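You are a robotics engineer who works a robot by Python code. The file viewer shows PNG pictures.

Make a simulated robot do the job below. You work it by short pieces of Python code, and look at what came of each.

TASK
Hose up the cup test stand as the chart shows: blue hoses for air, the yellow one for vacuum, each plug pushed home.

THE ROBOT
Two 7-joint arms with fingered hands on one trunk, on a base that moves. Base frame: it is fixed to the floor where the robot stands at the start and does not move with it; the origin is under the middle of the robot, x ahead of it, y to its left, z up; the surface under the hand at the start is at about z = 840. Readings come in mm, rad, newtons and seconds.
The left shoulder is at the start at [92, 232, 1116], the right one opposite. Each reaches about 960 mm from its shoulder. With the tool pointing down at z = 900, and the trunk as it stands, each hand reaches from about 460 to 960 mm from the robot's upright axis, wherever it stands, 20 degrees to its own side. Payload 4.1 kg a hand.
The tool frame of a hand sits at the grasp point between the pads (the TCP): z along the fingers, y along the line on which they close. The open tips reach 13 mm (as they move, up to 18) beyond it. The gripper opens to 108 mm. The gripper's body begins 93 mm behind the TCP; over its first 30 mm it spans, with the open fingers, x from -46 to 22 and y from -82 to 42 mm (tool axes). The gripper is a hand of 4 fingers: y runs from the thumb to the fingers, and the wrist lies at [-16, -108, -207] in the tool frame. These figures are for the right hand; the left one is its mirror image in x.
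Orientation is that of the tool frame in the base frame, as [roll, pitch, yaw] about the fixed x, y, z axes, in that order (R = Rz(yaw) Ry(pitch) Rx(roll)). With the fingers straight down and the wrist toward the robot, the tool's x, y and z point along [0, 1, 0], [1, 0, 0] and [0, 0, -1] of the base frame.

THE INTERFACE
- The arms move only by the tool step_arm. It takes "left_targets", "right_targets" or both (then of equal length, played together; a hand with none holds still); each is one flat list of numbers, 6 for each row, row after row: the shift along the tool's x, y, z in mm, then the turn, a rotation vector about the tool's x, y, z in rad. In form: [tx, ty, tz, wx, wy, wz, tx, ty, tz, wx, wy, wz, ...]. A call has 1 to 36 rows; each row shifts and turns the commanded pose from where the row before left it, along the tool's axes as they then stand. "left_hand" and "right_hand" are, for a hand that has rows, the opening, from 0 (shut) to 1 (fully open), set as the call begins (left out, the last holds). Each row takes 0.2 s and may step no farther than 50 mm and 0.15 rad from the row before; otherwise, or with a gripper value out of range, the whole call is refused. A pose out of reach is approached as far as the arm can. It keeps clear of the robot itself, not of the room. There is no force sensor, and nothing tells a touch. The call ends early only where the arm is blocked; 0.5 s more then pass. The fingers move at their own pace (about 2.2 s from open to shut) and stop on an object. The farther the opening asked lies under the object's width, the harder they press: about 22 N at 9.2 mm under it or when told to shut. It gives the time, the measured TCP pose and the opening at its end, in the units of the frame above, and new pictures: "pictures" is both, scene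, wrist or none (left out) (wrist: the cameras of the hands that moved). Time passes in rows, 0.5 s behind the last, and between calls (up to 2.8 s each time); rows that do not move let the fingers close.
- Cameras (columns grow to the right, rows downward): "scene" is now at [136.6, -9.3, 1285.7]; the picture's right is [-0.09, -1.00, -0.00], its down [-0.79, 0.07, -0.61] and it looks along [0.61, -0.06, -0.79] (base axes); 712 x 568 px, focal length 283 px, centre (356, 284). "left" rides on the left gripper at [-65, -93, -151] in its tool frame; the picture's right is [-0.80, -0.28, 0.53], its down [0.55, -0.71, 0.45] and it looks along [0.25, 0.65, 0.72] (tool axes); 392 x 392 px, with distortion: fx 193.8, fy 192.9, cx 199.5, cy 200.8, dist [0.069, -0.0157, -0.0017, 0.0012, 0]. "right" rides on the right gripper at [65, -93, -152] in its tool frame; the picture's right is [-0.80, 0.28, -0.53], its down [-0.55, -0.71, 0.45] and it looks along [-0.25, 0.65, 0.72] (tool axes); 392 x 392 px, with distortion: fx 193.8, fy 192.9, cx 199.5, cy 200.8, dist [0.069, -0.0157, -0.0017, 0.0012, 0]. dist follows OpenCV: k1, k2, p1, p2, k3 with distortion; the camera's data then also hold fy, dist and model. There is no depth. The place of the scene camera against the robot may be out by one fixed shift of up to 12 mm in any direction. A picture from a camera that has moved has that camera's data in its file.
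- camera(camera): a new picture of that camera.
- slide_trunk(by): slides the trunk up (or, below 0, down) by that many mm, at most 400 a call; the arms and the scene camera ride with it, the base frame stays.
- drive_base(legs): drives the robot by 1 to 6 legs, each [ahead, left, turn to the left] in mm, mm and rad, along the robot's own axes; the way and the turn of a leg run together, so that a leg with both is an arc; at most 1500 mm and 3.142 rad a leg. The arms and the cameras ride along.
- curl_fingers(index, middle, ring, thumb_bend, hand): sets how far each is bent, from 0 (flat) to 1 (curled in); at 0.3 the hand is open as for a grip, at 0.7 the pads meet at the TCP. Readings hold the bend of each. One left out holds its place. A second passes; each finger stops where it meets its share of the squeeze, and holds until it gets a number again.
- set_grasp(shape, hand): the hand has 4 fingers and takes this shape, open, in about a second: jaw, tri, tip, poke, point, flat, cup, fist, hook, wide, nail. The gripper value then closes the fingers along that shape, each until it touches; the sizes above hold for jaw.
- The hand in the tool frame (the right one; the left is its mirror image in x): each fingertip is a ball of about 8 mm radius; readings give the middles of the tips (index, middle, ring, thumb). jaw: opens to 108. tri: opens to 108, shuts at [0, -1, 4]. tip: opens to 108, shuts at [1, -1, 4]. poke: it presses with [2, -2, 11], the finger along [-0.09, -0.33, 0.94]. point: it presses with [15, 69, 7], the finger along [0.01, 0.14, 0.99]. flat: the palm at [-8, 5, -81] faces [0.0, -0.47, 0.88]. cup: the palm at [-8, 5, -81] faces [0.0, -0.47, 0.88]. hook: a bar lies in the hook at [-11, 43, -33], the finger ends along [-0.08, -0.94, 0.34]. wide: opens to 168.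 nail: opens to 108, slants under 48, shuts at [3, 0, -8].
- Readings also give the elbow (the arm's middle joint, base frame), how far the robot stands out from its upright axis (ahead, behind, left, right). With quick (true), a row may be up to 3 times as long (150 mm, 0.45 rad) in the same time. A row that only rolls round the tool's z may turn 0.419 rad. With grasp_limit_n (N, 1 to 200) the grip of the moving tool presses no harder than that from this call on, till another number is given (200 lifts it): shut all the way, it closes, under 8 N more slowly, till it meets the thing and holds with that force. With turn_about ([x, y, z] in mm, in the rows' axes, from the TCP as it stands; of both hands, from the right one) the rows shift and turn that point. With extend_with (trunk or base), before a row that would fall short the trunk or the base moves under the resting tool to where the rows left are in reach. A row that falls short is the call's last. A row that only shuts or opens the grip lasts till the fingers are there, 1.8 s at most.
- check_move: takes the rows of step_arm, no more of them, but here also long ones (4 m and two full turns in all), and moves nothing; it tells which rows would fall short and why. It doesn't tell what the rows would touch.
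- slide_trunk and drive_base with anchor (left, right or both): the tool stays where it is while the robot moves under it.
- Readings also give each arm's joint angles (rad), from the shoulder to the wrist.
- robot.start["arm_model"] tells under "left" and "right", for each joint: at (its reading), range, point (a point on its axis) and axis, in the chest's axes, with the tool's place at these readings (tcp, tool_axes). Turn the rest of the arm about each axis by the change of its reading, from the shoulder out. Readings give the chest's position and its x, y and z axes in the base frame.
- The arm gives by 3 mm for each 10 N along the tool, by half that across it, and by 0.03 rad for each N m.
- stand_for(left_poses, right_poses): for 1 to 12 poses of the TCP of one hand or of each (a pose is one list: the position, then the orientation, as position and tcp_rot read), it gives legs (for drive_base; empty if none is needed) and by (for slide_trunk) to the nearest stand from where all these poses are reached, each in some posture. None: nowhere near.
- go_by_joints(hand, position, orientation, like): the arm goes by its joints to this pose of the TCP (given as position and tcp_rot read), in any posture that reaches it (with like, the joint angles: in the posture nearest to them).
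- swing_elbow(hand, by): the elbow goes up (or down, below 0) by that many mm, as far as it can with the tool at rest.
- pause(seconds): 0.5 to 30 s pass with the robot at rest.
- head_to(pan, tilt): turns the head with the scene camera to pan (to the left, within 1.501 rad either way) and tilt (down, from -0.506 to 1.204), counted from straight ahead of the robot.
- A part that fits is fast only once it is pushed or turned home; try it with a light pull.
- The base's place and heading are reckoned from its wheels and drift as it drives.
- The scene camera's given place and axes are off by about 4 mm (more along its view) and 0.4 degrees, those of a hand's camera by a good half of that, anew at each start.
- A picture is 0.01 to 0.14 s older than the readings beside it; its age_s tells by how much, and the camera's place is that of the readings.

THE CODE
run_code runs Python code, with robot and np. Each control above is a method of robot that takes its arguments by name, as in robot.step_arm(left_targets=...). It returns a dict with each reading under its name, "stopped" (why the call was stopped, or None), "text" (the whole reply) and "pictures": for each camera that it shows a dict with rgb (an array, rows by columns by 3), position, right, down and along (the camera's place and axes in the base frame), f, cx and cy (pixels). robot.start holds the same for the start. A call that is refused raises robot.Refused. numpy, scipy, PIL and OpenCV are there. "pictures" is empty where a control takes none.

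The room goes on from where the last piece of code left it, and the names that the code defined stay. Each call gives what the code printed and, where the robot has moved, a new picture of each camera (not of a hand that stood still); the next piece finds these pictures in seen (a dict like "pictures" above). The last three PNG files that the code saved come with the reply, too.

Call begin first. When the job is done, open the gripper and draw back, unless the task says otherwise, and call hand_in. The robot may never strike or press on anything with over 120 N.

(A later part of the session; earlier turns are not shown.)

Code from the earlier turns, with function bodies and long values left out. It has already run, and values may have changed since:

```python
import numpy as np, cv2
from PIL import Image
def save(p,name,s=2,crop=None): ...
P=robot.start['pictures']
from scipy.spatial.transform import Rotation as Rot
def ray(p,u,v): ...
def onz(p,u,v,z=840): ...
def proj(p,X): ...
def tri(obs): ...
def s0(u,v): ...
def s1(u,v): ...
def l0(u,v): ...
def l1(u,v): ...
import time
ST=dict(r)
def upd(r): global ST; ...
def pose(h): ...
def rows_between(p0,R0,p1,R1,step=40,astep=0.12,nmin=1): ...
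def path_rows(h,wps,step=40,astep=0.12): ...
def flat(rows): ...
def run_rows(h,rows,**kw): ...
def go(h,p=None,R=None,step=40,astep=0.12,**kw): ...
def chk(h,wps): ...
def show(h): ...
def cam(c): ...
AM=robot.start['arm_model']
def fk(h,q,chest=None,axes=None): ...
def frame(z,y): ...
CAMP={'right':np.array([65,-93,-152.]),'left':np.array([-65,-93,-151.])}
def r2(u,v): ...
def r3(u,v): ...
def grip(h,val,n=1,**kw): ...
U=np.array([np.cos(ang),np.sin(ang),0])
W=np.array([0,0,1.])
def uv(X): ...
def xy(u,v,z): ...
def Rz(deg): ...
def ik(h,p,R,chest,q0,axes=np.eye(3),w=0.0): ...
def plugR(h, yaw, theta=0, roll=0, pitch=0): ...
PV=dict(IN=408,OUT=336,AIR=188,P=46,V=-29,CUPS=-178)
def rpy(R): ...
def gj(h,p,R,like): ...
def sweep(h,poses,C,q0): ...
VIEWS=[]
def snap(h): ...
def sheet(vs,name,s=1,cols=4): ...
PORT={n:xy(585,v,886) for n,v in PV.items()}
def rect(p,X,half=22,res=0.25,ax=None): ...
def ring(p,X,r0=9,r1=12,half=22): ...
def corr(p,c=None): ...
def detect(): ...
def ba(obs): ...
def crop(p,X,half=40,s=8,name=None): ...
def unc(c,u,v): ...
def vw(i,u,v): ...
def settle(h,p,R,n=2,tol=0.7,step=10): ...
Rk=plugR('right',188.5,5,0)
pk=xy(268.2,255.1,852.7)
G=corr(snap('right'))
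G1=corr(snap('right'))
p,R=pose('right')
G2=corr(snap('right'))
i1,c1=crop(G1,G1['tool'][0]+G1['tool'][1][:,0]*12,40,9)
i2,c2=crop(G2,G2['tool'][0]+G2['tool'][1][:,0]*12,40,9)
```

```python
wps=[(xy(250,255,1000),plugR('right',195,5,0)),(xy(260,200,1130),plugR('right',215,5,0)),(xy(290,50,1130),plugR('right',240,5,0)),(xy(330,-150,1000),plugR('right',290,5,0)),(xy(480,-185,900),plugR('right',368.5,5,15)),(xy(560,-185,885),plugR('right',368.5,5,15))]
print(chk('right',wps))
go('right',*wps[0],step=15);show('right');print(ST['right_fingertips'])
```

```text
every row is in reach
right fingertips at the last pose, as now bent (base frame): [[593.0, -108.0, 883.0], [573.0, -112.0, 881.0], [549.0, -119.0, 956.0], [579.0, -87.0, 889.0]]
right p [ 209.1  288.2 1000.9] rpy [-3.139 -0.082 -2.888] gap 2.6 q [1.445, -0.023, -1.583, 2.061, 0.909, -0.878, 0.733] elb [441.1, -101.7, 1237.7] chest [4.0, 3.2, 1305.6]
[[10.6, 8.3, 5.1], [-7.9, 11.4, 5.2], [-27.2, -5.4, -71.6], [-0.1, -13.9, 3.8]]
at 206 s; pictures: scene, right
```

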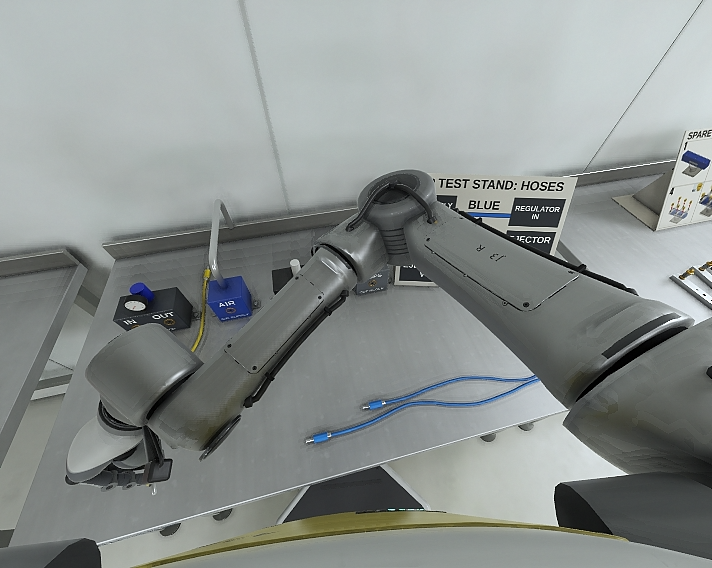

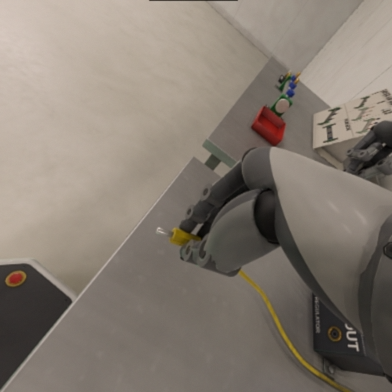

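```python
t=chk('left',[(xy(560,560,1080),plugR('left',-75,25,0))]);print(t)
if t.startswith('every'):go('left',xy(560,560,1080),plugR('left',-75,25,0))
go('right',xy(230,250,1150),plugR('right',205,5,0),step=15);show('right');print(ST['right_fingertips'])
save(cam('left'),'a.png',2)
```

```text
left hand would fall short: row 2 (row 2: joint 3, 7 at its end (1 is at the shoulder); short by 19.0 mm and 0.297 rad; another posture of the arm reaches the last pose; with extend_with the robot looks for a place from which the rows are in reach)
left fingertips at the last pose, as now bent (base frame): [[482.0, 626.0, 1080.0], [465.0, 643.0, 1077.0], [452.0, 685.0, 1130.0], [474.0, 633.0, 1081.0]]
right p [ 189.4  282.7 1150.2] rpy [-3.137 -0.096 -2.703] gap 2.5 q [1.726, 0.051, -1.251, 2.135, 1.405, -0.908, 0.517] elb [448.3, -94.0, 1353.2] chest [4.0, 3.1, 1305.6]
[[10.6, 8.3, 5.1], [-7.9, 11.4, 5.2], [-27.2, -5.4, -71.6], [-0.2, -13.2, 4.1]]
at 211 s; pictures: scene, right, a.png
```

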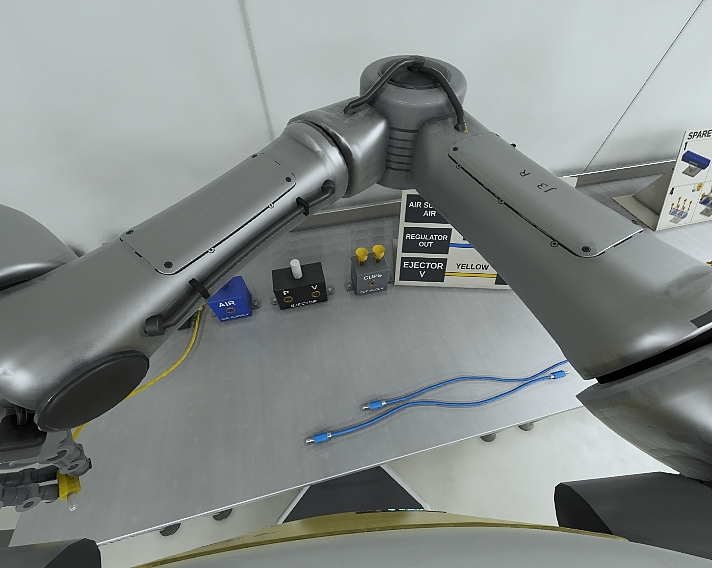

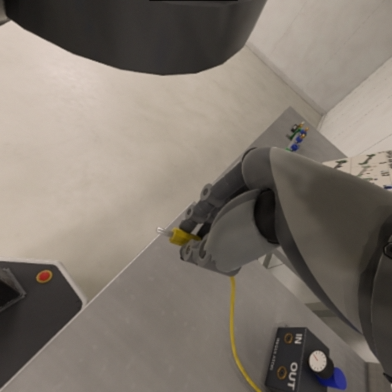

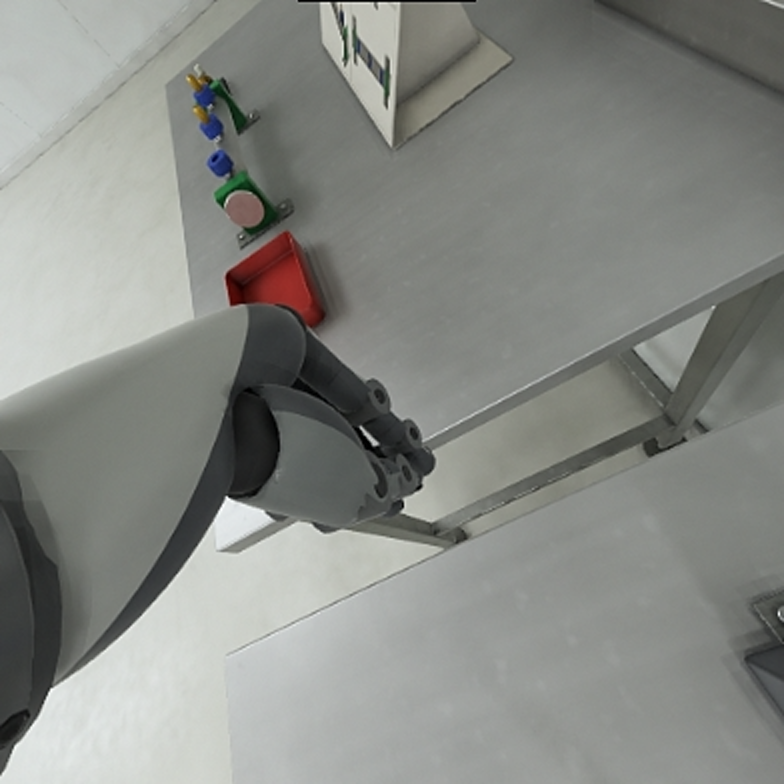

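```python
go('right',xy(270,110,1190),plugR('right',230,5,0),step=12);show('right');print(ST['right_fingertips'])
save(cam('scene'),'a.png',4,(100,230,400,480))
```

```text
right p [ 252.4  148.8 1190.9] rpy [ 3.138 -0.082 -2.269] gap 2.5 q [1.604, 0.354, -1.042, 2.239, 1.976, -1.105, -0.237] elb [474.2, -217.2, 1354.4] chest [3.9, 3.0, 1307.6]
[[10.0, 9.0, 5.7], [-9.7, 11.6, 3.7], [-27.2, -5.4, -71.6], [-0.2, -13.2, 4.1]]
at 216 s; pictures: scene, right, a.png
```

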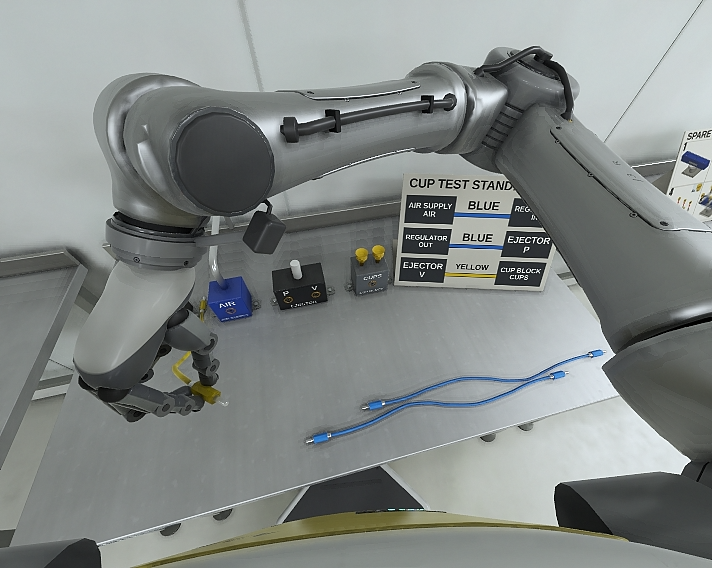

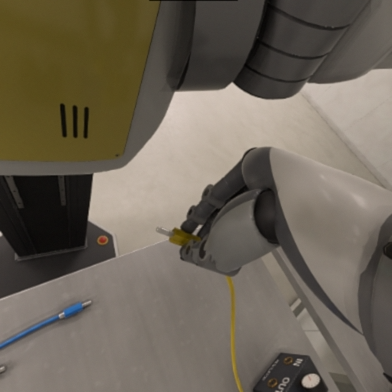

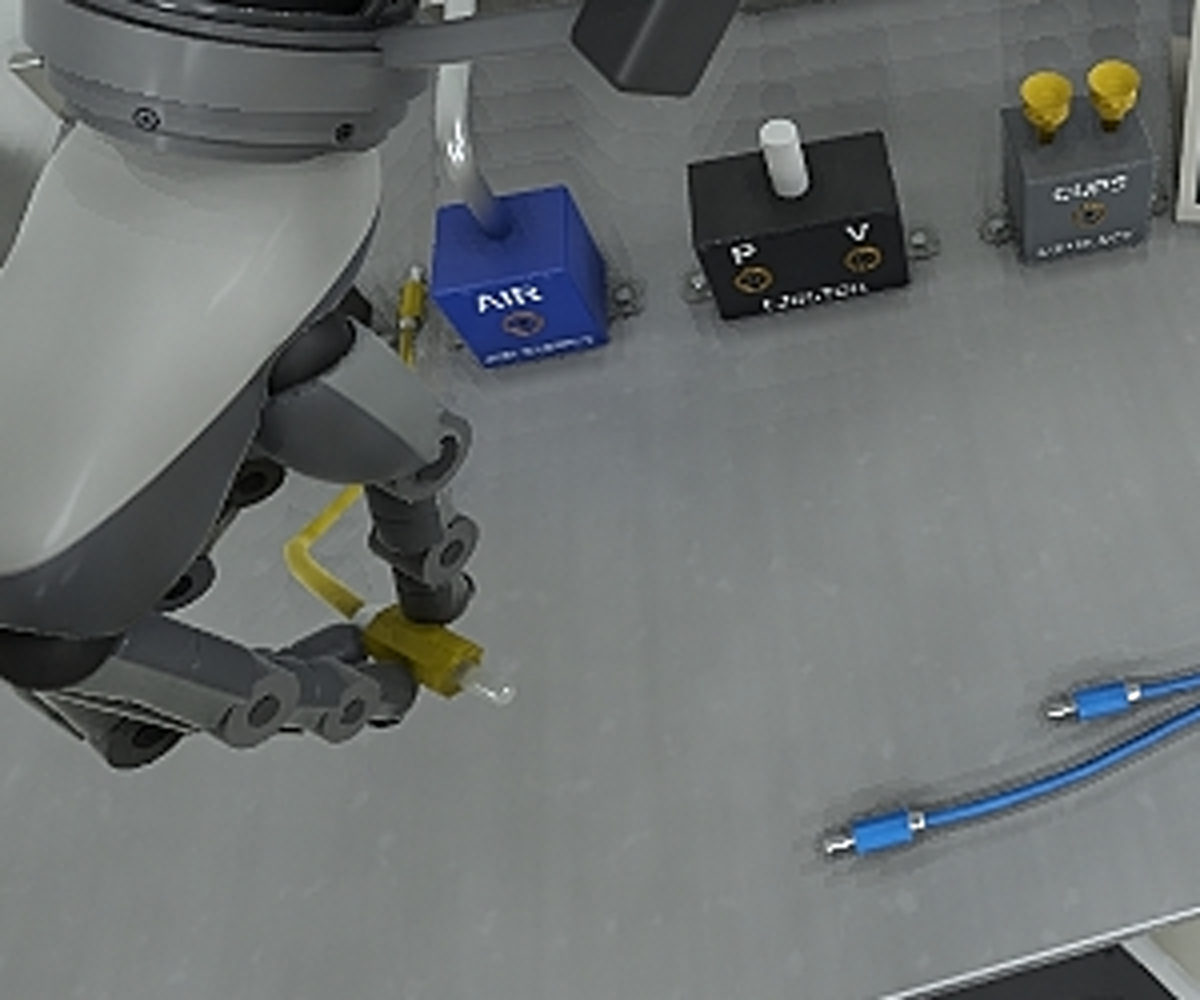

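```python
go('right',xy(280,-40,1220),plugR('right',255,5,0),step=10);show('right');print(ST['right_fingertips'])
save(cam('scene'),'a.png',4,(100,230,400,480))
```

```text
right p [ 282.7    1.6 1218.6] rpy [-3.136 -0.089 -1.83 ] gap 2.5 q [1.489, 0.586, -0.808, 2.306, 2.398, -1.489, -0.728] elb [463.3, -317.7, 1338.9] chest [4.2, 3.1, 1303.6]
[[8.7, 10.0, 6.2], [-9.7, 10.0, 4.0], [-27.2, -5.4, -71.6], [-0.2, -13.2, 4.1]]
at 223 s; pictures: scene, right, a.png
```

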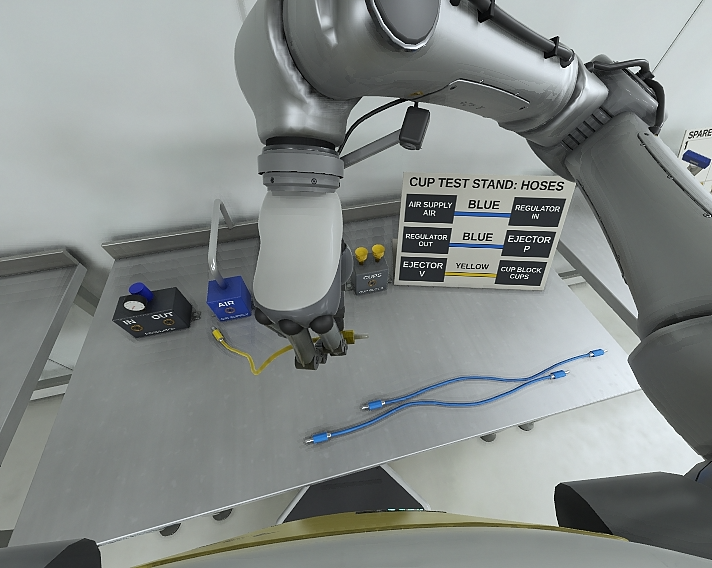

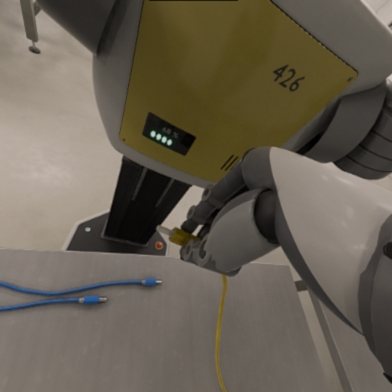

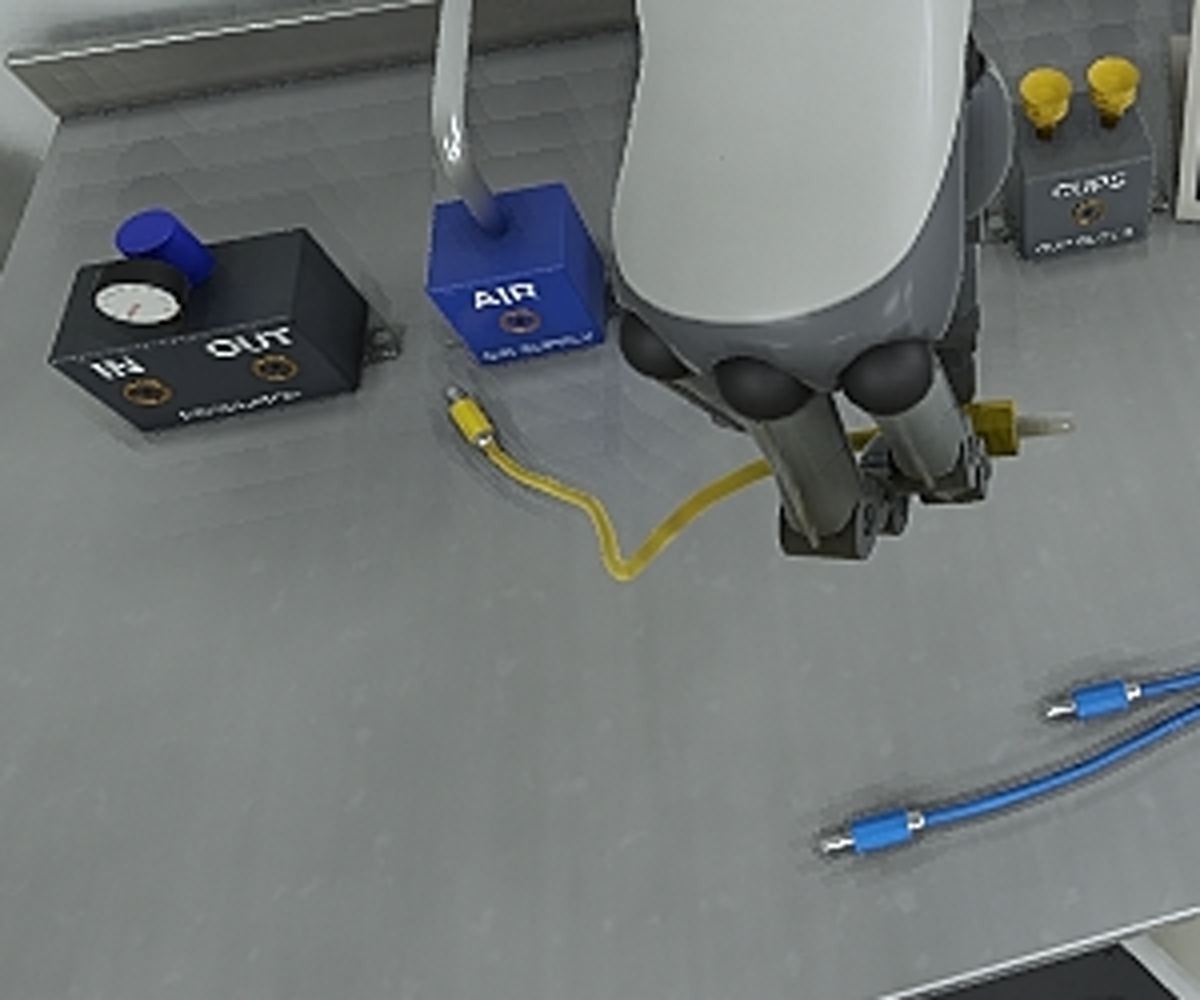

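```python
wps=[(xy(290,-200,1180),plugR('right',275,5,0)),(xy(340,-300,1050),plugR('right',315,5,5)),(xy(470,-185,920),plugR('right',368.5,5,15)),(xy(565,-185,885),plugR('right',368.5,5,15))]
print(chk('right',wps))
go('right',*wps[0],step=12);show('right');print(ST['right_fingertips'])
```

```text
right hand would fall short: row 4 (row 4: joint 3, 7 at its end (1 is at the shoulder); short by 3.0 mm and 0.0 rad; another posture of the arm reaches the last pose; with extend_with the robot looks for a place from which the rows are in reach)
right fingertips at the last pose, as now bent (base frame): [[596.0, -105.0, 877.0], [577.0, -109.0, 877.0], [555.0, -117.0, 952.0], [584.0, -86.0, 884.0]]
right p [ 316.6 -155.2 1181.6] rpy [ 3.134 -0.089 -1.484] gap 0.0 q [1.295, 0.908, -0.738, 2.414, 2.548, -1.806, -1.213] elb [412.7, -445.4, 1314.4] chest [2.7, 1.3, 1300.6]
[[10.0, 5.1, 4.4], [-9.5, 2.2, 1.3], [-27.2, -5.4, -71.6], [2.2, -1.8, 1.1]]
at 228 s; pictures: scene, right
```

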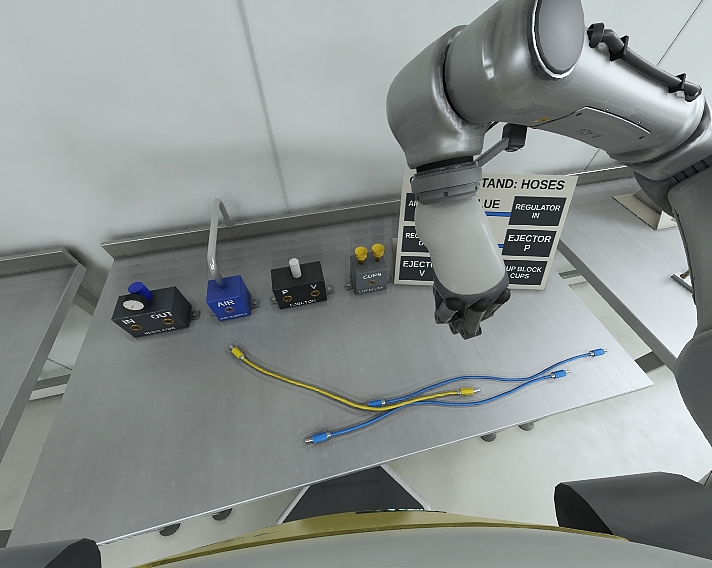

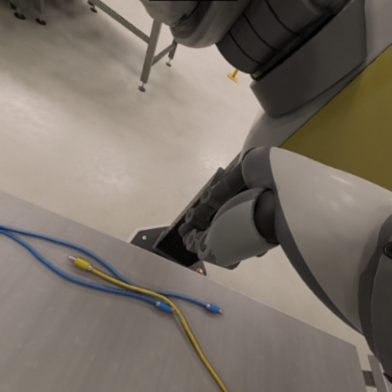

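```python
C=ST['chest position']
pr=xy(400,-330,1080);Rr=plugR('right',185,0,0)
q,e,m=ik('right',pr,Rr,C,[1.2,1.3,-1.7,1.9,-0.8,0.5,1.7],w=0.03);print(q,e,m)
gj('right',pr,Rr,q)
upd(robot.set_grasp(shape='nail',hand='left'));print(ST['left_fingertips'],ST['left_finger_gap'])
for o in(0.45,0.3,0.22,0.12):
    grip('left',o,n=1);print(o,ST['left_finger_gap'],ST['left_fingertips'])
grip('left',0.25)
S8=cam('scene');save(S8,'a.png',4,(190,290,520,460))
```

```text
[ 1.017  1.534 -1.238  1.963 -0.919  0.99   1.858] 0.0001755703681372818 0.5503285545737899
right p [ 444.4 -266.7 1079.6] rpy [ 3.136  0.001 -3.059] gap 0.0 q [1.016, 1.545, -1.236, 1.977, -0.918, 0.979, 1.861] elb [221.8, -595.2, 1350.0] chest [3.2, 1.2, 1301.2]
[[-1.3, 55.8, 4.7], [9.7, -5.0, -49.4], [27.2, -6.7, -59.7], [7.2, -57.1, 2.9]] 102.6
0.45 48.6 [[-0.4, 32.6, -7.6], [9.9, -3.7, -50.9], [27.1, -8.0, -59.2], [1.8, -32.8, -8.0]]
0.3 33.3 [[-0.8, 23.6, -7.7], [9.1, -4.1, -50.3], [26.4, -8.1, -59.9], [1.5, -24.8, -9.2]]
0.22 23.2 [[-1.9, 19.0, -7.4], [8.2, -3.9, -51.1], [26.4, -8.1, -59.9], [0.8, -19.7, -8.8]]
0.12 10.3 [[-2.8, 12.7, -7.3], [8.2, -3.9, -51.1], [26.4, -8.1, -59.9], [-0.8, -13.8, -10.0]]
at 243 s; pictures: scene, right, left, a.png
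```

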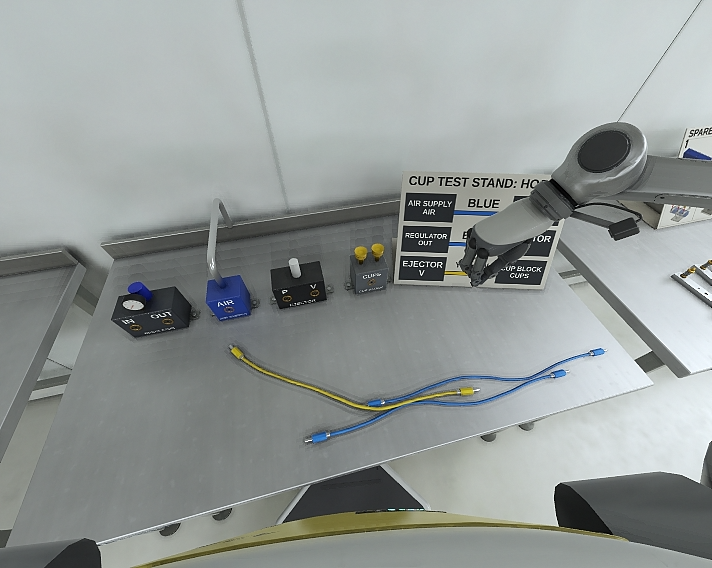

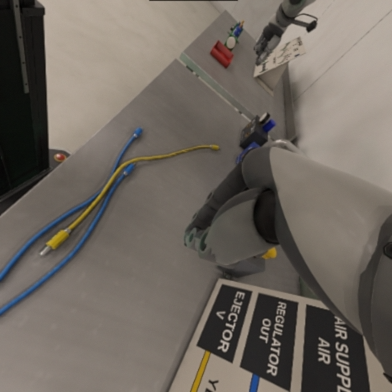

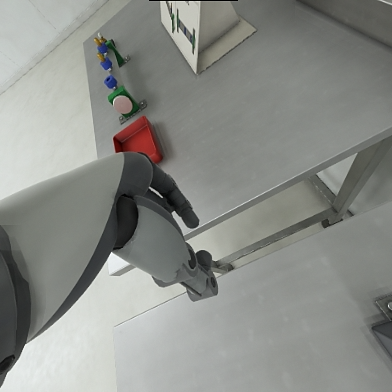

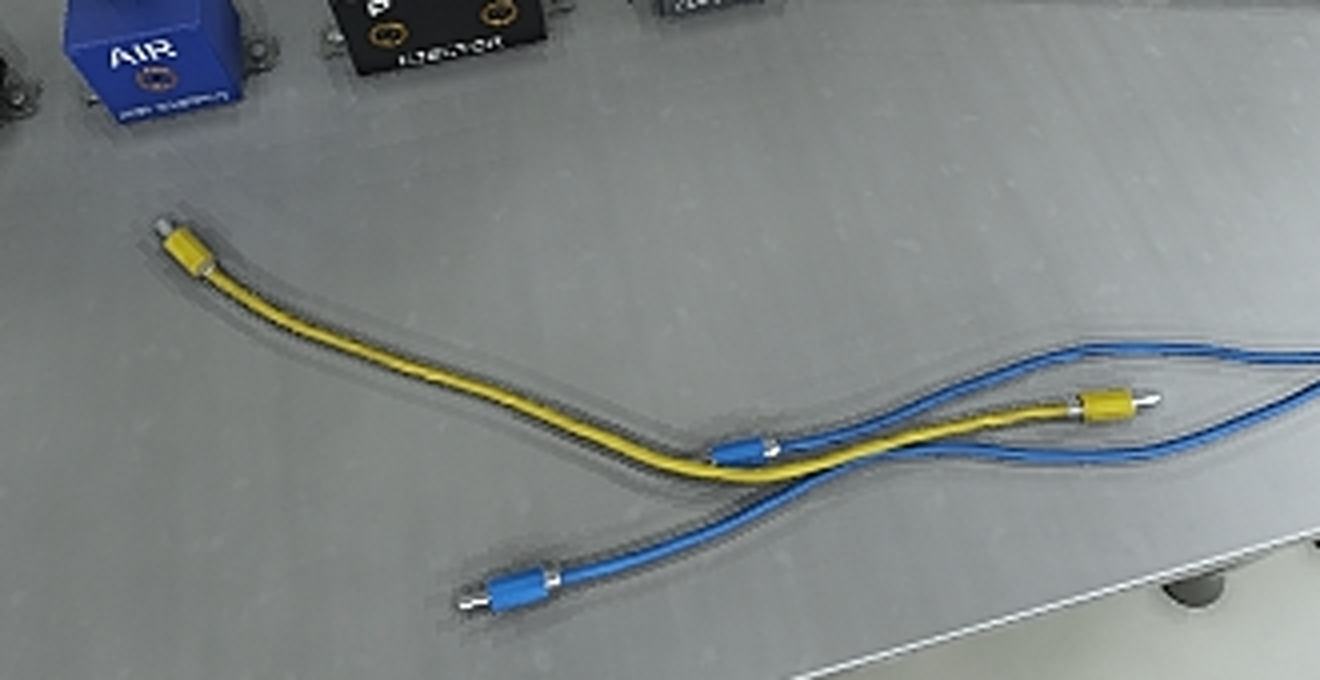

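```python
def cmask(im,col):
    f=im.astype(np.float32);r,g,b=f[...,0],f[...,1],f[...,2];s=r+g+b+30
    return np.clip(((r+g)/2-b)/s/0.2,0,1) if col=='y' else np.clip((b-r)/s/0.2,0,1)
def findplug(p,X,yaw,col,z=847.,half=40,dy=25):
    X=np.array([X[0],X[1],z]);res=0.25
    im,q,g=rect(p,X,half,res,ax=(np.array([0,-1.,0]),np.array([-1.,0,0])));m=cmask(im,col)
    best=None;gg=np.arange(-24,24.01,res);A,B=np.meshgrid(gg,gg);PX,PY=-B,-A
    o,d=p['position'],X-p['position'];d=d/np.linalg.norm(d)
    for yw in np.arange(yaw-dy,yaw+dy+.1,1.0):
        a=np.array([np.cos(np.radians(yw)),np.sin(np.radians(yw))]);l=PX*a[0]+PY*a[1];w=-PX*a[1]+PY*a[0]
        tw=abs((-d[0]*a[1]+d[1]*a[0])/d[2]);tl=abs((d[0]*a[0]+d[1]*a[1])/d[2])
        hw=7.4*np.sqrt(1+tw*tw);hl=14+4.5*tl
        T=(np.clip(hw-np.abs(w)+.5,0,1)*np.clip(hl-np.abs(l)+.5,0,1)).astype(np.float32)
        T=T-((np.abs(w)<hw+4)&(np.abs(l)<hl+3))*0.5;T=T.astype(np.float32)
        r=cv2.matchTemplate(m,T,cv2.TM_CCORR);_,sc,_,loc=cv2.minMaxLoc(r)
        if best is None or sc>best[0]:best=(sc,yw,loc)
    sc,yw,loc=best;a_=g[0]+24+loc[0]*res;b_=g[0]+24+loc[1]*res
    Xc=X+np.array([-b_,-a_,0]);a=np.array([np.cos(np.radians(yw)),np.sin(np.radians(yw)),0]);n=np.cross(W,a)
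    im=cv2.resize(im,None,fx=2,fy=2,interpolation=cv2.INTER_CUBIC)
    def px(Y):return (int((-(Y-X)[1]+half)*8),int((-(Y-X)[0]+half)*8))
    cs=[Xc+14*a+7*n,Xc+14*a-7*n,Xc-14*a-7*n,Xc-14*a+7*n]
    for i in range(4):cv2.line(im,px(cs[i]),px(cs[(i+1)%4]),(255,0,0),1)
    cv2.line(im,px(Xc-21*a),px(Xc+30*a),(255,0,0),1)
    return Xc,yw,im
def dirv(yaw):return np.array([np.cos(np.radians(yaw)),np.sin(np.radians(yaw)),0])
Xb,yb_,im=findplug(S8,onz(S8,237,352,847),50,'y');print(uv(Xb),yb_)
def hover(h,X,yaw,col,theta=0,back=25,hz=45,dy=25,**kw):
    R=plugR(h,yaw,theta,0);go(h,X-back*dirv(yaw)+[0,0,hz],R,step=30,**kw);upd(robot.pause(seconds=0.5))
    p=corr(snap(h));Xc,yw,im=findplug(p,X,yaw,col,dy=dy);print('plug',uv(Xc),yw);Image.fromarray(im).save('a.png');return Xc,yw
print(chk('left',[(xy(440,400,980),plugR('left',25,0,0)),(Xb-25*dirv(yb_)+[0,0,45],plugR('left',yb_,0,0))]))
go('left',xy(440,400,980),plugR('left',25,0,0))
Xb,yb_=hover('left',Xb,yb_,'y');show('left')
```

```text
[485.724 187.678 847.   ] 44.0
every row is in reach
left fingertips at the last pose, as now bent (base frame): [[420.0, 255.0, 902.0], [430.0, 230.0, 944.0], [420.0, 215.0, 953.0], [449.0, 224.0, 903.0]]
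plug [481.131 177.242 847.   ] 44.0
left p [436.6 241.1 892.2] rpy [ 3.139  0.004 -2.371] gap 27.6 q [1.175, 0.852, -1.59, 1.714, -1.607, 1.733, 0.33] elb [405.1, 443.3, 1241.0] chest [5.6, -0.6, 1301.0]
at 248 s; pictures: scene, left, a.png
```

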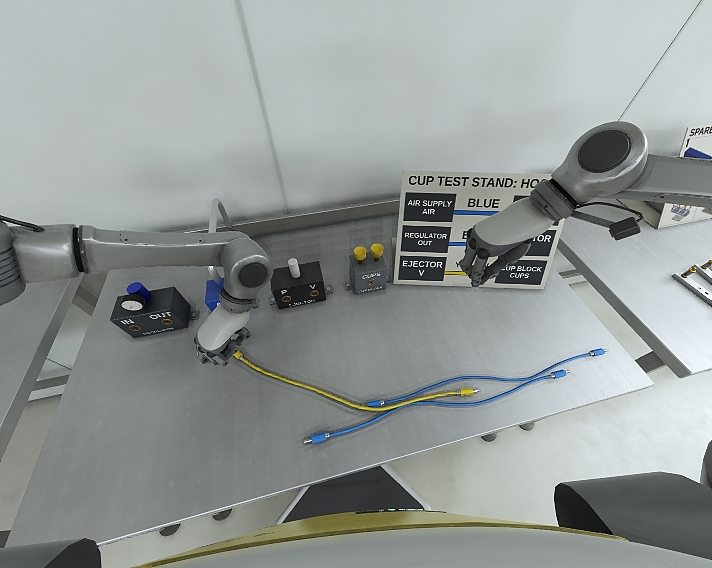

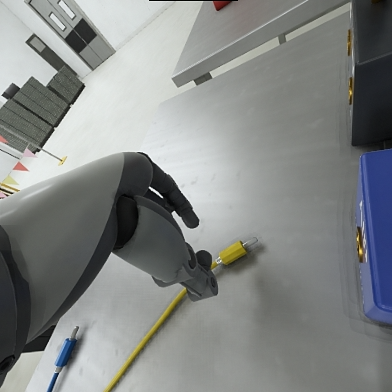

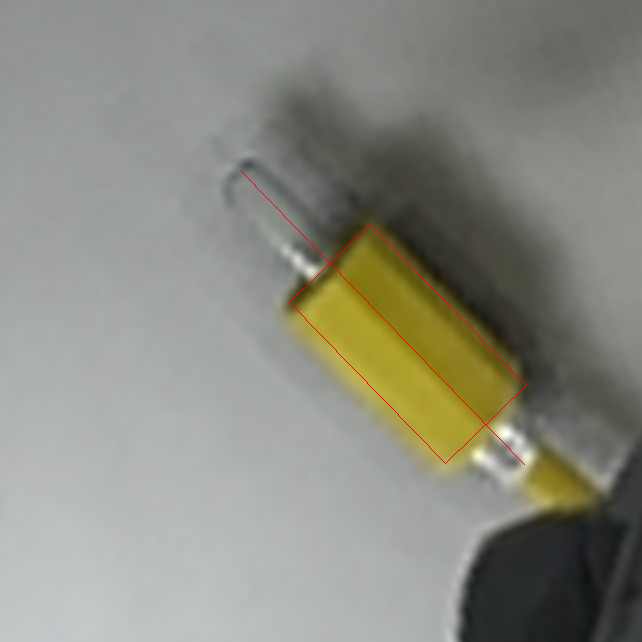

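```python
def armballs(h,q,chest=None,axes=None):
    m=AM[h];R=np.eye(3);t=np.zeros(3);pts=[];axs=[]
    for i in range(7):
        a=np.array(m['axis'][i]);pt=np.array(m['point'][i]);a=a/np.linalg.norm(a)
        pts.append(R@pt+t);axs.append(R@a)
        Ri=Rot.from_rotvec(a*(q[i]-m['at'][i])).as_matrix();t=R@(pt-Ri@pt)+t;R=R@Ri
    C=np.array(ST['chest position'] if chest is None else chest,float);A=np.array(ST['chest axes'] if axes is None else axes).T
    pts=np.array(pts)@A.T+C;axs=np.array(axs)@A.T
    p,Rt,_=fk(h,q,chest,axes)
    foot=pts[4]+axs[4]*((pts[5]-pts[4])@axs[4])
    B=[(pts[5],58,'wrist'),(foot,50,'fore')]
    for s in np.linspace(0.15,1,6):B.append((foot+(pts[4]-foot)*s,45,'fore'))
    B.append((pts[3],65,'elbow'));B.append((pts[6],48,'flange'))
    sx=1 if h=='right' else -1
    B.append((p+Rt@np.array([72*sx,-98,-160]),25,'cam'));B.append((p+Rt@np.array([-13*sx,-35,-118]),42,'palm'));B.append((p+Rt@np.array([-13*sx,15,-92]),38,'palm'))
    return B
S9=cam('scene');im=cv2.resize(S9['rgb'],None,fx=2,fy=2,interpolation=cv2.INTER_CUBIC)
for h in('left','right'):
    for c,r_,n in armballs(h,ST[h+'_joint angles']):
        q=proj(S9,c)[0];d=(c-S9['position'])@S9['along'];cv2.circle(im,(int(q[0]*2),int(q[1]*2)),int(2*r_*S9['f']/d),(255,0,0),1)
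Image.fromarray(im[200:800]).save('a.png')
print('pipe',uv(tri([vw(4,228,135),vw(5,1138,62),vw(6,30,1050)])[0]),uv(tri([vw(4,312,278),vw(5,1166,204),vw(2,555,940),vw(3,1448,1030)])[0]),uv(tri([vw(4,296,8),vw(6,152,905)])[0]))
print('gauge',uv(tri([vw(0,499,175),vw(1,1392,222),vw(3,1103,925)])[0]),'knob',uv(tri([vw(1,1445,135),vw(3,1150,863),vw(5,1018,141)])[0]),'sil',uv(tri([vw(5,1489,110),vw(6,260,1005),vw(7,1163,852)])[0]),'cup',uv(tri([vw(6,603,822),vw(7,1545,892)])[0]))
```

```text
pipe [ 639.649  180.4   1008.768] [624.897 186.171 931.863] [ 874.373  185.099 1006.602]
gauge [593.964 365.154 960.178] knob [639.317 365.046 968.992] sil [619.565   3.78  978.769] cup [ 606.475 -160.594  979.874]
at 248 s; pictures: a.png
```

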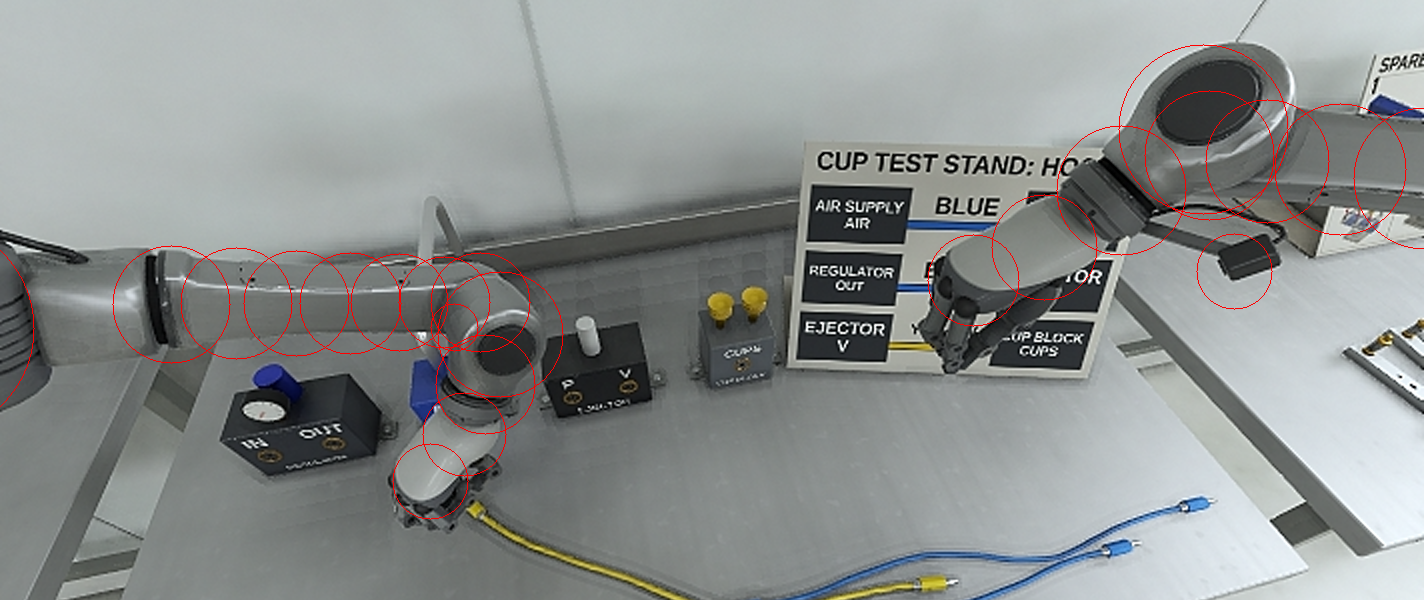

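```python
BOX={'reg':([586,301,840],[660,431,926]),'air':([586,146,840],[660,225,926]),'ej':([586,-59,840],[660,70,926]),'cup':([586,-228,840],[660,-142,926]),'cups':([592,-226,926],[640,-144,982]),'gauge':([590,343,926],[655,387,985]),'table':([181,-755,700],[900,571,840]),'wall':([915,-2000,0],[1200,2000,3000])}
CAPS={'pipe1':([625,186,925],[625,186,995],9),'pipe2':([632,186,1005],[875,186,1007],10),'sil':([620,4,925],[620,4,975],10)}
CHART={'TL':np.array([737,-295,1110.]),'TR':np.array([623,-704,1110.]),'BL':np.array([597,-253,840.]),'BR':np.array([483,-662,840.])}
def dseg(c,a,b):
    a=np.array(a,float);b=np.array(b,float);t=np.clip((c-a)@(b-a)/((b-a)@(b-a)),0,1);return np.linalg.norm(c-a-t*(b-a))
def clearq(h,q):
    out=[]
    for c,r_,n in armballs(h,q):
        c=uv(c)
        for k,(lo,hi) in BOX.items():out.append((np.linalg.norm(np.maximum(0,np.maximum(np.array(lo)-c,c-np.array(hi))))-r_,n,k))
        for k,(a,b,rr) in CAPS.items():out.append((dseg(c,a,b)-rr-r_,n,k))
        if CHART:out.append((min(dseg(c,CHART['BL']+t*(CHART['TL']-CHART['BL']),CHART['BR']+t*(CHART['TR']-CHART['BR'])) for t in np.linspace(0,1,16))-r_,n,'chart'))
    out.sort();return [(round(float(d)),n,k) for d,n,k in out[:3]]
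def clear(h,p,R,q0=None):
    q,e,m=ik(h,p,R,ST['chest position'],ST[h+'_joint angles'] if q0 is None else q0,w=0.002);return clearq(h,q),round(e,3),round(m,2)
print(clear('left',Xb+[0,0,-5],plugR('left',44,0,0)))
print(clear('left',Xb+[0,0,-5],plugR('left',44,10,0)))
for n in PV:
    print(n,clear('left',PORT[n]-18*U,plugR('left',8.5,0,15)),clear('left',PORT[n]-18*U,plugR('left',8.5,15,15)))
```

```text
([(21, 'cam', 'pipe1'), (24, 'cam', 'pipe2'), (36, 'fore', 'pipe2')], np.float64(0.0), np.float64(0.47))
([(49, 'fore', 'sil'), (50, 'cam', 'pipe1'), (51, 'palm', 'table')], np.float64(0.0), np.float64(0.45))
IN ([(3, 'palm', 'gauge'), (17, 'palm', 'reg'), (27, 'palm', 'gauge')], np.float64(0.0), np.float64(0.78)) ([(28, 'palm', 'gauge'), (30, 'palm', 'reg'), (42, 'palm', 'gauge')], np.float64(0.0), np.float64(0.69))
OUT ([(0, 'palm', 'gauge'), (4, 'palm', 'gauge'), (16, 'palm', 'reg')], np.float64(0.0), np.float64(0.7)) ([(23, 'palm', 'gauge'), (30, 'palm', 'gauge'), (30, 'palm', 'reg')], np.float64(0.0), np.float64(0.64))
AIR ([(16, 'palm', 'air'), (22, 'palm', 'pipe1'), (28, 'palm', 'pipe2')], np.float64(0.0), np.float64(0.63)) ([(29, 'palm', 'air'), (52, 'palm', 'pipe1'), (55, 'palm', 'air')], np.float64(0.0), np.float64(0.66))
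P ([(17, 'palm', 'ej'), (30, 'palm', 'sil'), (45, 'palm', 'ej')], np.float64(0.0), np.float64(0.54)) ([(30, 'palm', 'ej'), (54, 'palm', 'sil'), (55, 'palm', 'ej')], np.float64(0.0), np.float64(0.51))
V ([(16, 'palm', 'ej'), (20, 'palm', 'sil'), (31, 'palm', 'sil')], np.float64(0.0), np.float64(0.48)) ([(29, 'palm', 'ej'), (43, 'palm', 'sil'), (55, 'palm', 'ej')], np.float64(0.0), np.float64(0.48))
CUPS ([(2, 'palm', 'cups'), (4, 'palm', 'cups'), (15, 'palm', 'cup')], np.float64(0.0), np.float64(0.4)) ([(25, 'palm', 'cups'), (29, 'palm', 'cup'), (30, 'palm', 'cups')], np.float64(0.0), np.float64(0.45))
at 248 s; pictures: none, as the robot has not moved
```

```python
TH=10;Rk=plugR('left',yb_,TH,0);pk=Xb-3*dirv(yb_)+7*np.tan(np.radians(TH))*dirv(yb_);pk[2]=846
go('left',pk+[0,0,20],Rk,step=15);settle('left',pk+[0,0,20],Rk)
go('left',pk,Rk,step=5);print(uv(pose('left')[0]),uv(pk),ST['left_fingertips'])
def rel(h,d,n=1,**kw):
    p,R=pose(h);return run_rows(h,[list(R.T@np.array(d,float)/n)+[0,0,0]]*n,**kw)
for i in range(3):
    rel('left',[0,0,-1.5]);print(uv(pose('left')[0]),ST['left_fingertips'][0],ST['left_fingertips'][3])
G=corr(snap('left'));i1,c1=crop(G,pk,45,8);Image.fromarray(i1).save('a.png')
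```

```text
[479.406 176.174 846.3  ] [479.694 176.217 846.   ] [[-0.7, 21.5, -7.9], [9.5, -4.0, -50.5], [26.7, -7.9, -59.9], [-0.1, -22.2, -9.2]]
[479.703 176.13  844.   ] [-0.7, 21.5, -7.9] [-0.1, -22.2, -9.2]
[479.248 175.794 842.7  ] [-0.7, 21.5, -7.9] [-0.1, -22.2, -9.2]
[478.922 175.64  840.3  ] [-0.7, 21.5, -7.9] [-0.1, -22.2, -9.2]
at 255 s; pictures: scene, left, a.png
```

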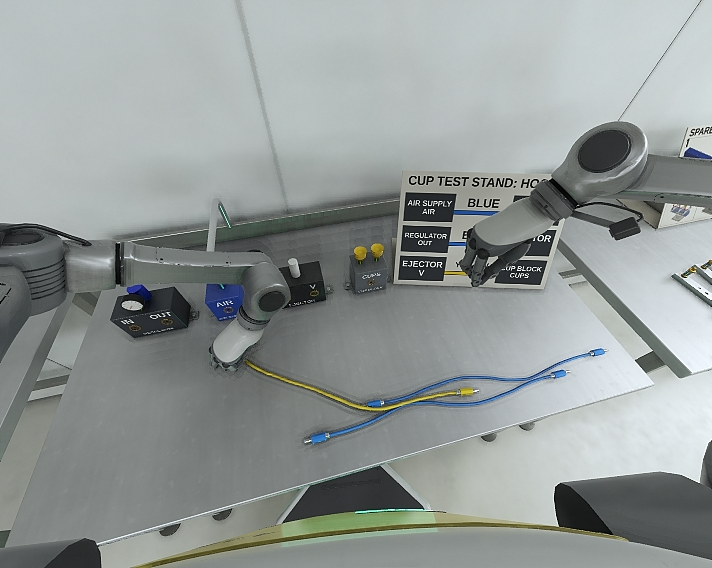

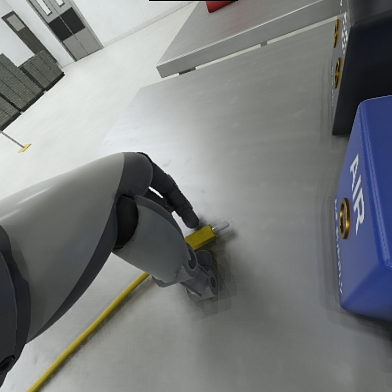

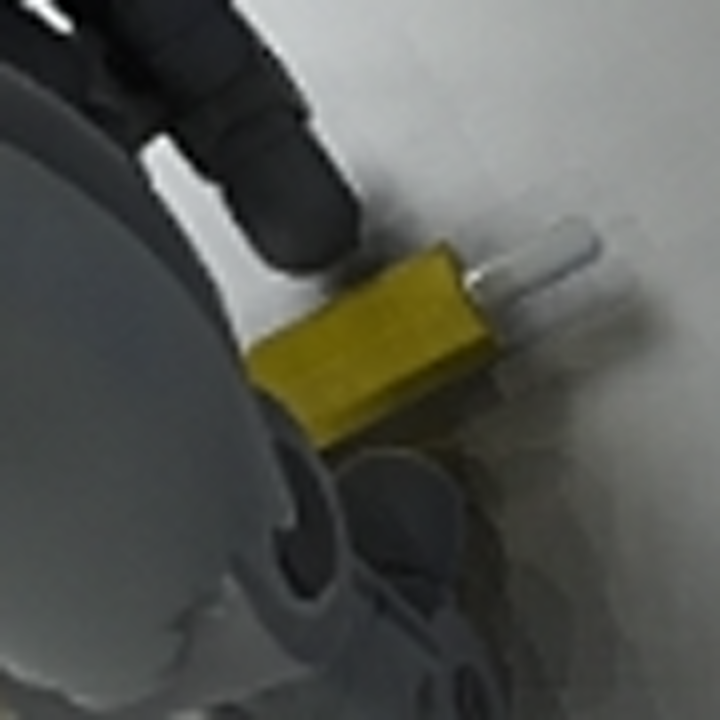

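```python
def tips(h):
    t=ST[h+'_fingertips'];return f"{uv(pose(h)[0])} gap {ST[h+'_finger_gap']} idx {t[0]} mid {t[1]} th {t[3]}"
rel('left',[0,0,-1.0]);print(tips('left'))
grip('left',0.0,n=1,grasp_limit_n=5);grip('left',0.0,n=3);print(tips('left'))
G1=corr(snap('left'))
rel('left',[0,0,16],n=2);print(tips('left'))
G2=corr(snap('left'))
def inhand(Gs,name='a.png',half=36,s=8):
    ims=[]
    for G in Gs:
        sx=1 if G['hand']=='right' else -1
        i,c=crop(G,G['tool'][0]+G['tool'][1]@np.array([10*sx,0,-4]),half,s);ims.append(np.clip(255*(i/255.)**0.75,0,255).astype(np.uint8))
    Image.fromarray(np.hstack(ims)).save(name);return c
inhand([G1,G2])
```

```text
[479.793 174.701 840.2  ] gap 27.7 idx [-0.7, 21.5, -7.9] mid [9.5, -4.0, -50.5] th [-0.1, -22.2, -9.2]
[479.807 174.8   840.   ] gap 10.6 idx [-2.9, 12.7, -8.1] mid [8.9, -4.3, -60.2] th [-1.4, -13.1, -9.4]
[479.338 174.365 856.2  ] gap 10.3 idx [-2.9, 12.7, -8.1] mid [8.8, -2.7, -61.9] th [-1.4, -13.1, -9.4]
at 259 s; pictures: scene, left, a.png
```

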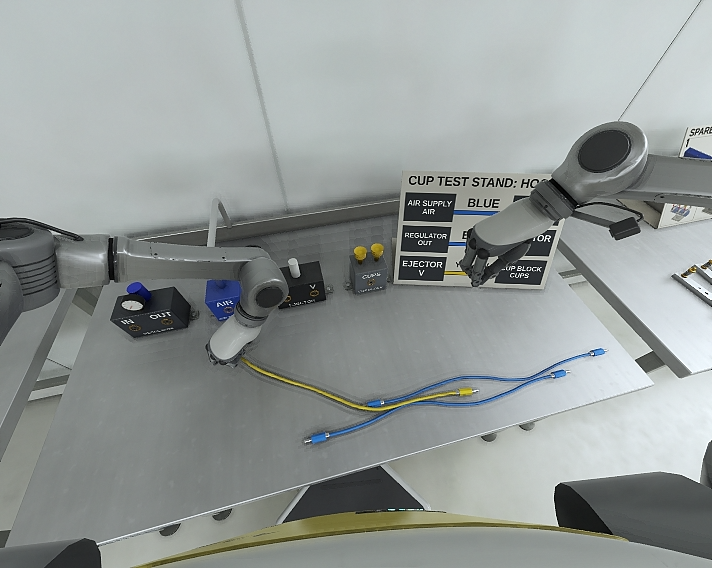

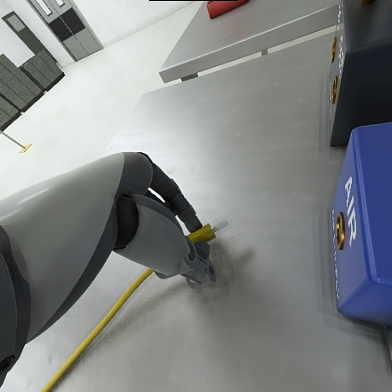

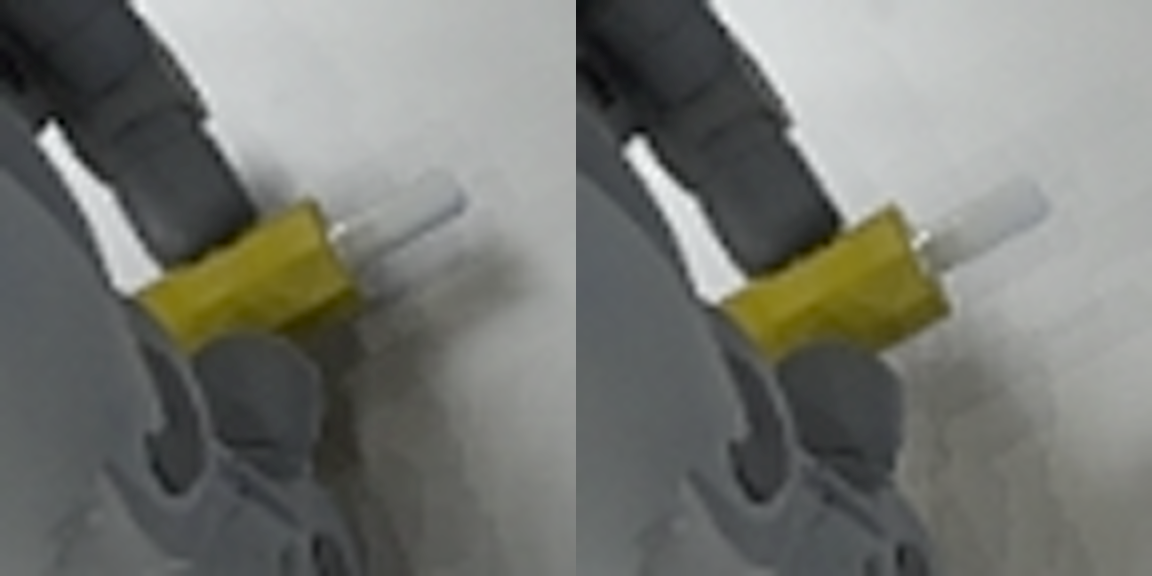

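```python
CAMR={'right':np.array([[-0.80,0.28,-0.53],[-0.55,-0.71,0.45],[-0.25,0.65,0.72]]),'left':np.array([[-0.80,-0.28,0.53],[0.55,-0.71,0.45],[0.25,0.65,0.72]])}
def vcam(h,p,R):
    d=dict(P[h]);d['position']=p+R@CAMP[h];d['right'],d['down'],d['along']=[R@a for a in CAMR[h]];return d
HP=np.array([(178,235),(195,195),(243,150),(275,145),(400,190),(400,400),(360,340),(285,255),(225,282),(180,262)],np.float32)
def visible(h,c,X,m=10):
    if (X-c['position'])@c['along']<40:return False
    q=proj(c,X)[0]
    if not(m<q[0]<392-m and m<q[1]<392-m):return False
    if h=='left':q=np.array([397-q[0],q[1]])
    return cv2.pointPolygonTest(HP,(float(q[0]),float(q[1])),True)<-m
def toolballs(h,p,R):
    sx=1 if h=='right' else -1
    return [(p+R@(np.array(c)*[sx,1,1]),r_) for c,r_ in [((72,-98,-160),25),((-13,-35,-118),42),((-13,15,-92),38),((-16,-108,-207),58),((-16,-75,-163),48),((0,0,-8),24),((-5,10,-45),38)]]
def dobs(c):
    c=uv(c);d=[np.linalg.norm(np.maximum(0,np.maximum(np.array(lo)-c,c-np.array(hi)))) for lo,hi in BOX.values()]+[dseg(c,a,b)-rr for a,b,rr in CAPS.values()]
    return min(d)
def sideview(h,X,oballs,n=6000,seed=0):
    rng=np.random.default_rng(seed);s=1 if h=='right' else -1;out=[]
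    for i in range(n):
        yw=8.5+s*rng.uniform(140,215);th=rng.uniform(-25,15);ro=rng.uniform(-25,25)
        p=X+xy(rng.uniform(-170,-50),-s*rng.uniform(90,230),0);p[2]=rng.uniform(868,910);R=plugR(h,yw,th,ro);c=vcam(h,p,R)
        if not(visible(h,c,X) and visible(h,c,X-55*U) and visible(h,c,X-12*W)):continue
        B=toolballs(h,p,R)
        if min(dobs(b)-r_ for b,r_ in B)<12:continue
        if min(np.linalg.norm(b-o)-r_-ro_ for b,r_ in B for o,ro_ in oballs)<25:continue
        d=uv(X-c['position']);L=np.linalg.norm(d);out.append((L/abs(d[1]/L),p,R,(round(yw),round(th),round(ro)),d))
    out.sort(key=lambda o:o[0]);return out
RI=plugR('left',8.5,TH,25)
ob=toolballs('left',PORT['V']-35*U,RI)+toolballs('left',PORT['V']-90*U,RI)
t0=time.time();sv=sideview('right',PORT['V'],ob);print(time.time()-t0,len(sv))
for o in sv[:6]:print(round(o[0]),uv(o[1]),o[3],o[4],clear('right',o[1],o[2]))
```

```text
7.627774238586426 796
380 [ 417.509 -127.266  902.539] (223, 2, -23) [ 131.821  250.641 -122.483] ([(32, 'wrist', 'cups'), (41, 'flange', 'cups'), (50, 'fore', 'cups')], np.float64(0.0), np.float64(0.84))
419 [ 534.069 -212.38   887.395] (173, -2, -20) [ 154.121  296.542 -112.185] ([(16, 'palm', 'cups'), (32, 'palm', 'cup'), (49, 'palm', 'cups')], np.float64(0.0), np.float64(1.0))
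420 [ 532.316 -234.526  868.847] (169, 4, -21) [149.171 321.122 -97.139] ([(20, 'palm', 'cups'), (22, 'palm', 'cup'), (61, 'palm', 'chart')], np.float64(0.0), np.float64(1.09))
421 [ 515.554 -180.4    874.508] (158, 9, -14) [ 168.726  241.92  -121.992] ([(20, 'palm', 'cups'), (25, 'palm', 'cup'), (43, 'palm', 'cups')], np.float64(0.0), np.float64(0.9))
421 [ 517.436 -228.536  874.661] (183, 3, 17) [ 128.073  236.263 -165.279] ([(16, 'palm', 'cups'), (16, 'palm', 'cups'), (18, 'palm', 'cup')], np.float64(0.0), np.float64(0.76))
423 [ 509.323 -241.258  871.917] (178, 7, 20) [ 125.995  234.8   -168.233] ([(13, 'palm', 'cup'), (14, 'palm', 'cups'), (16, 'palm', 'cups')], np.float64(0.0), np.float64(0.65))
at 259 s; pictures: none, as the robot has not moved
```

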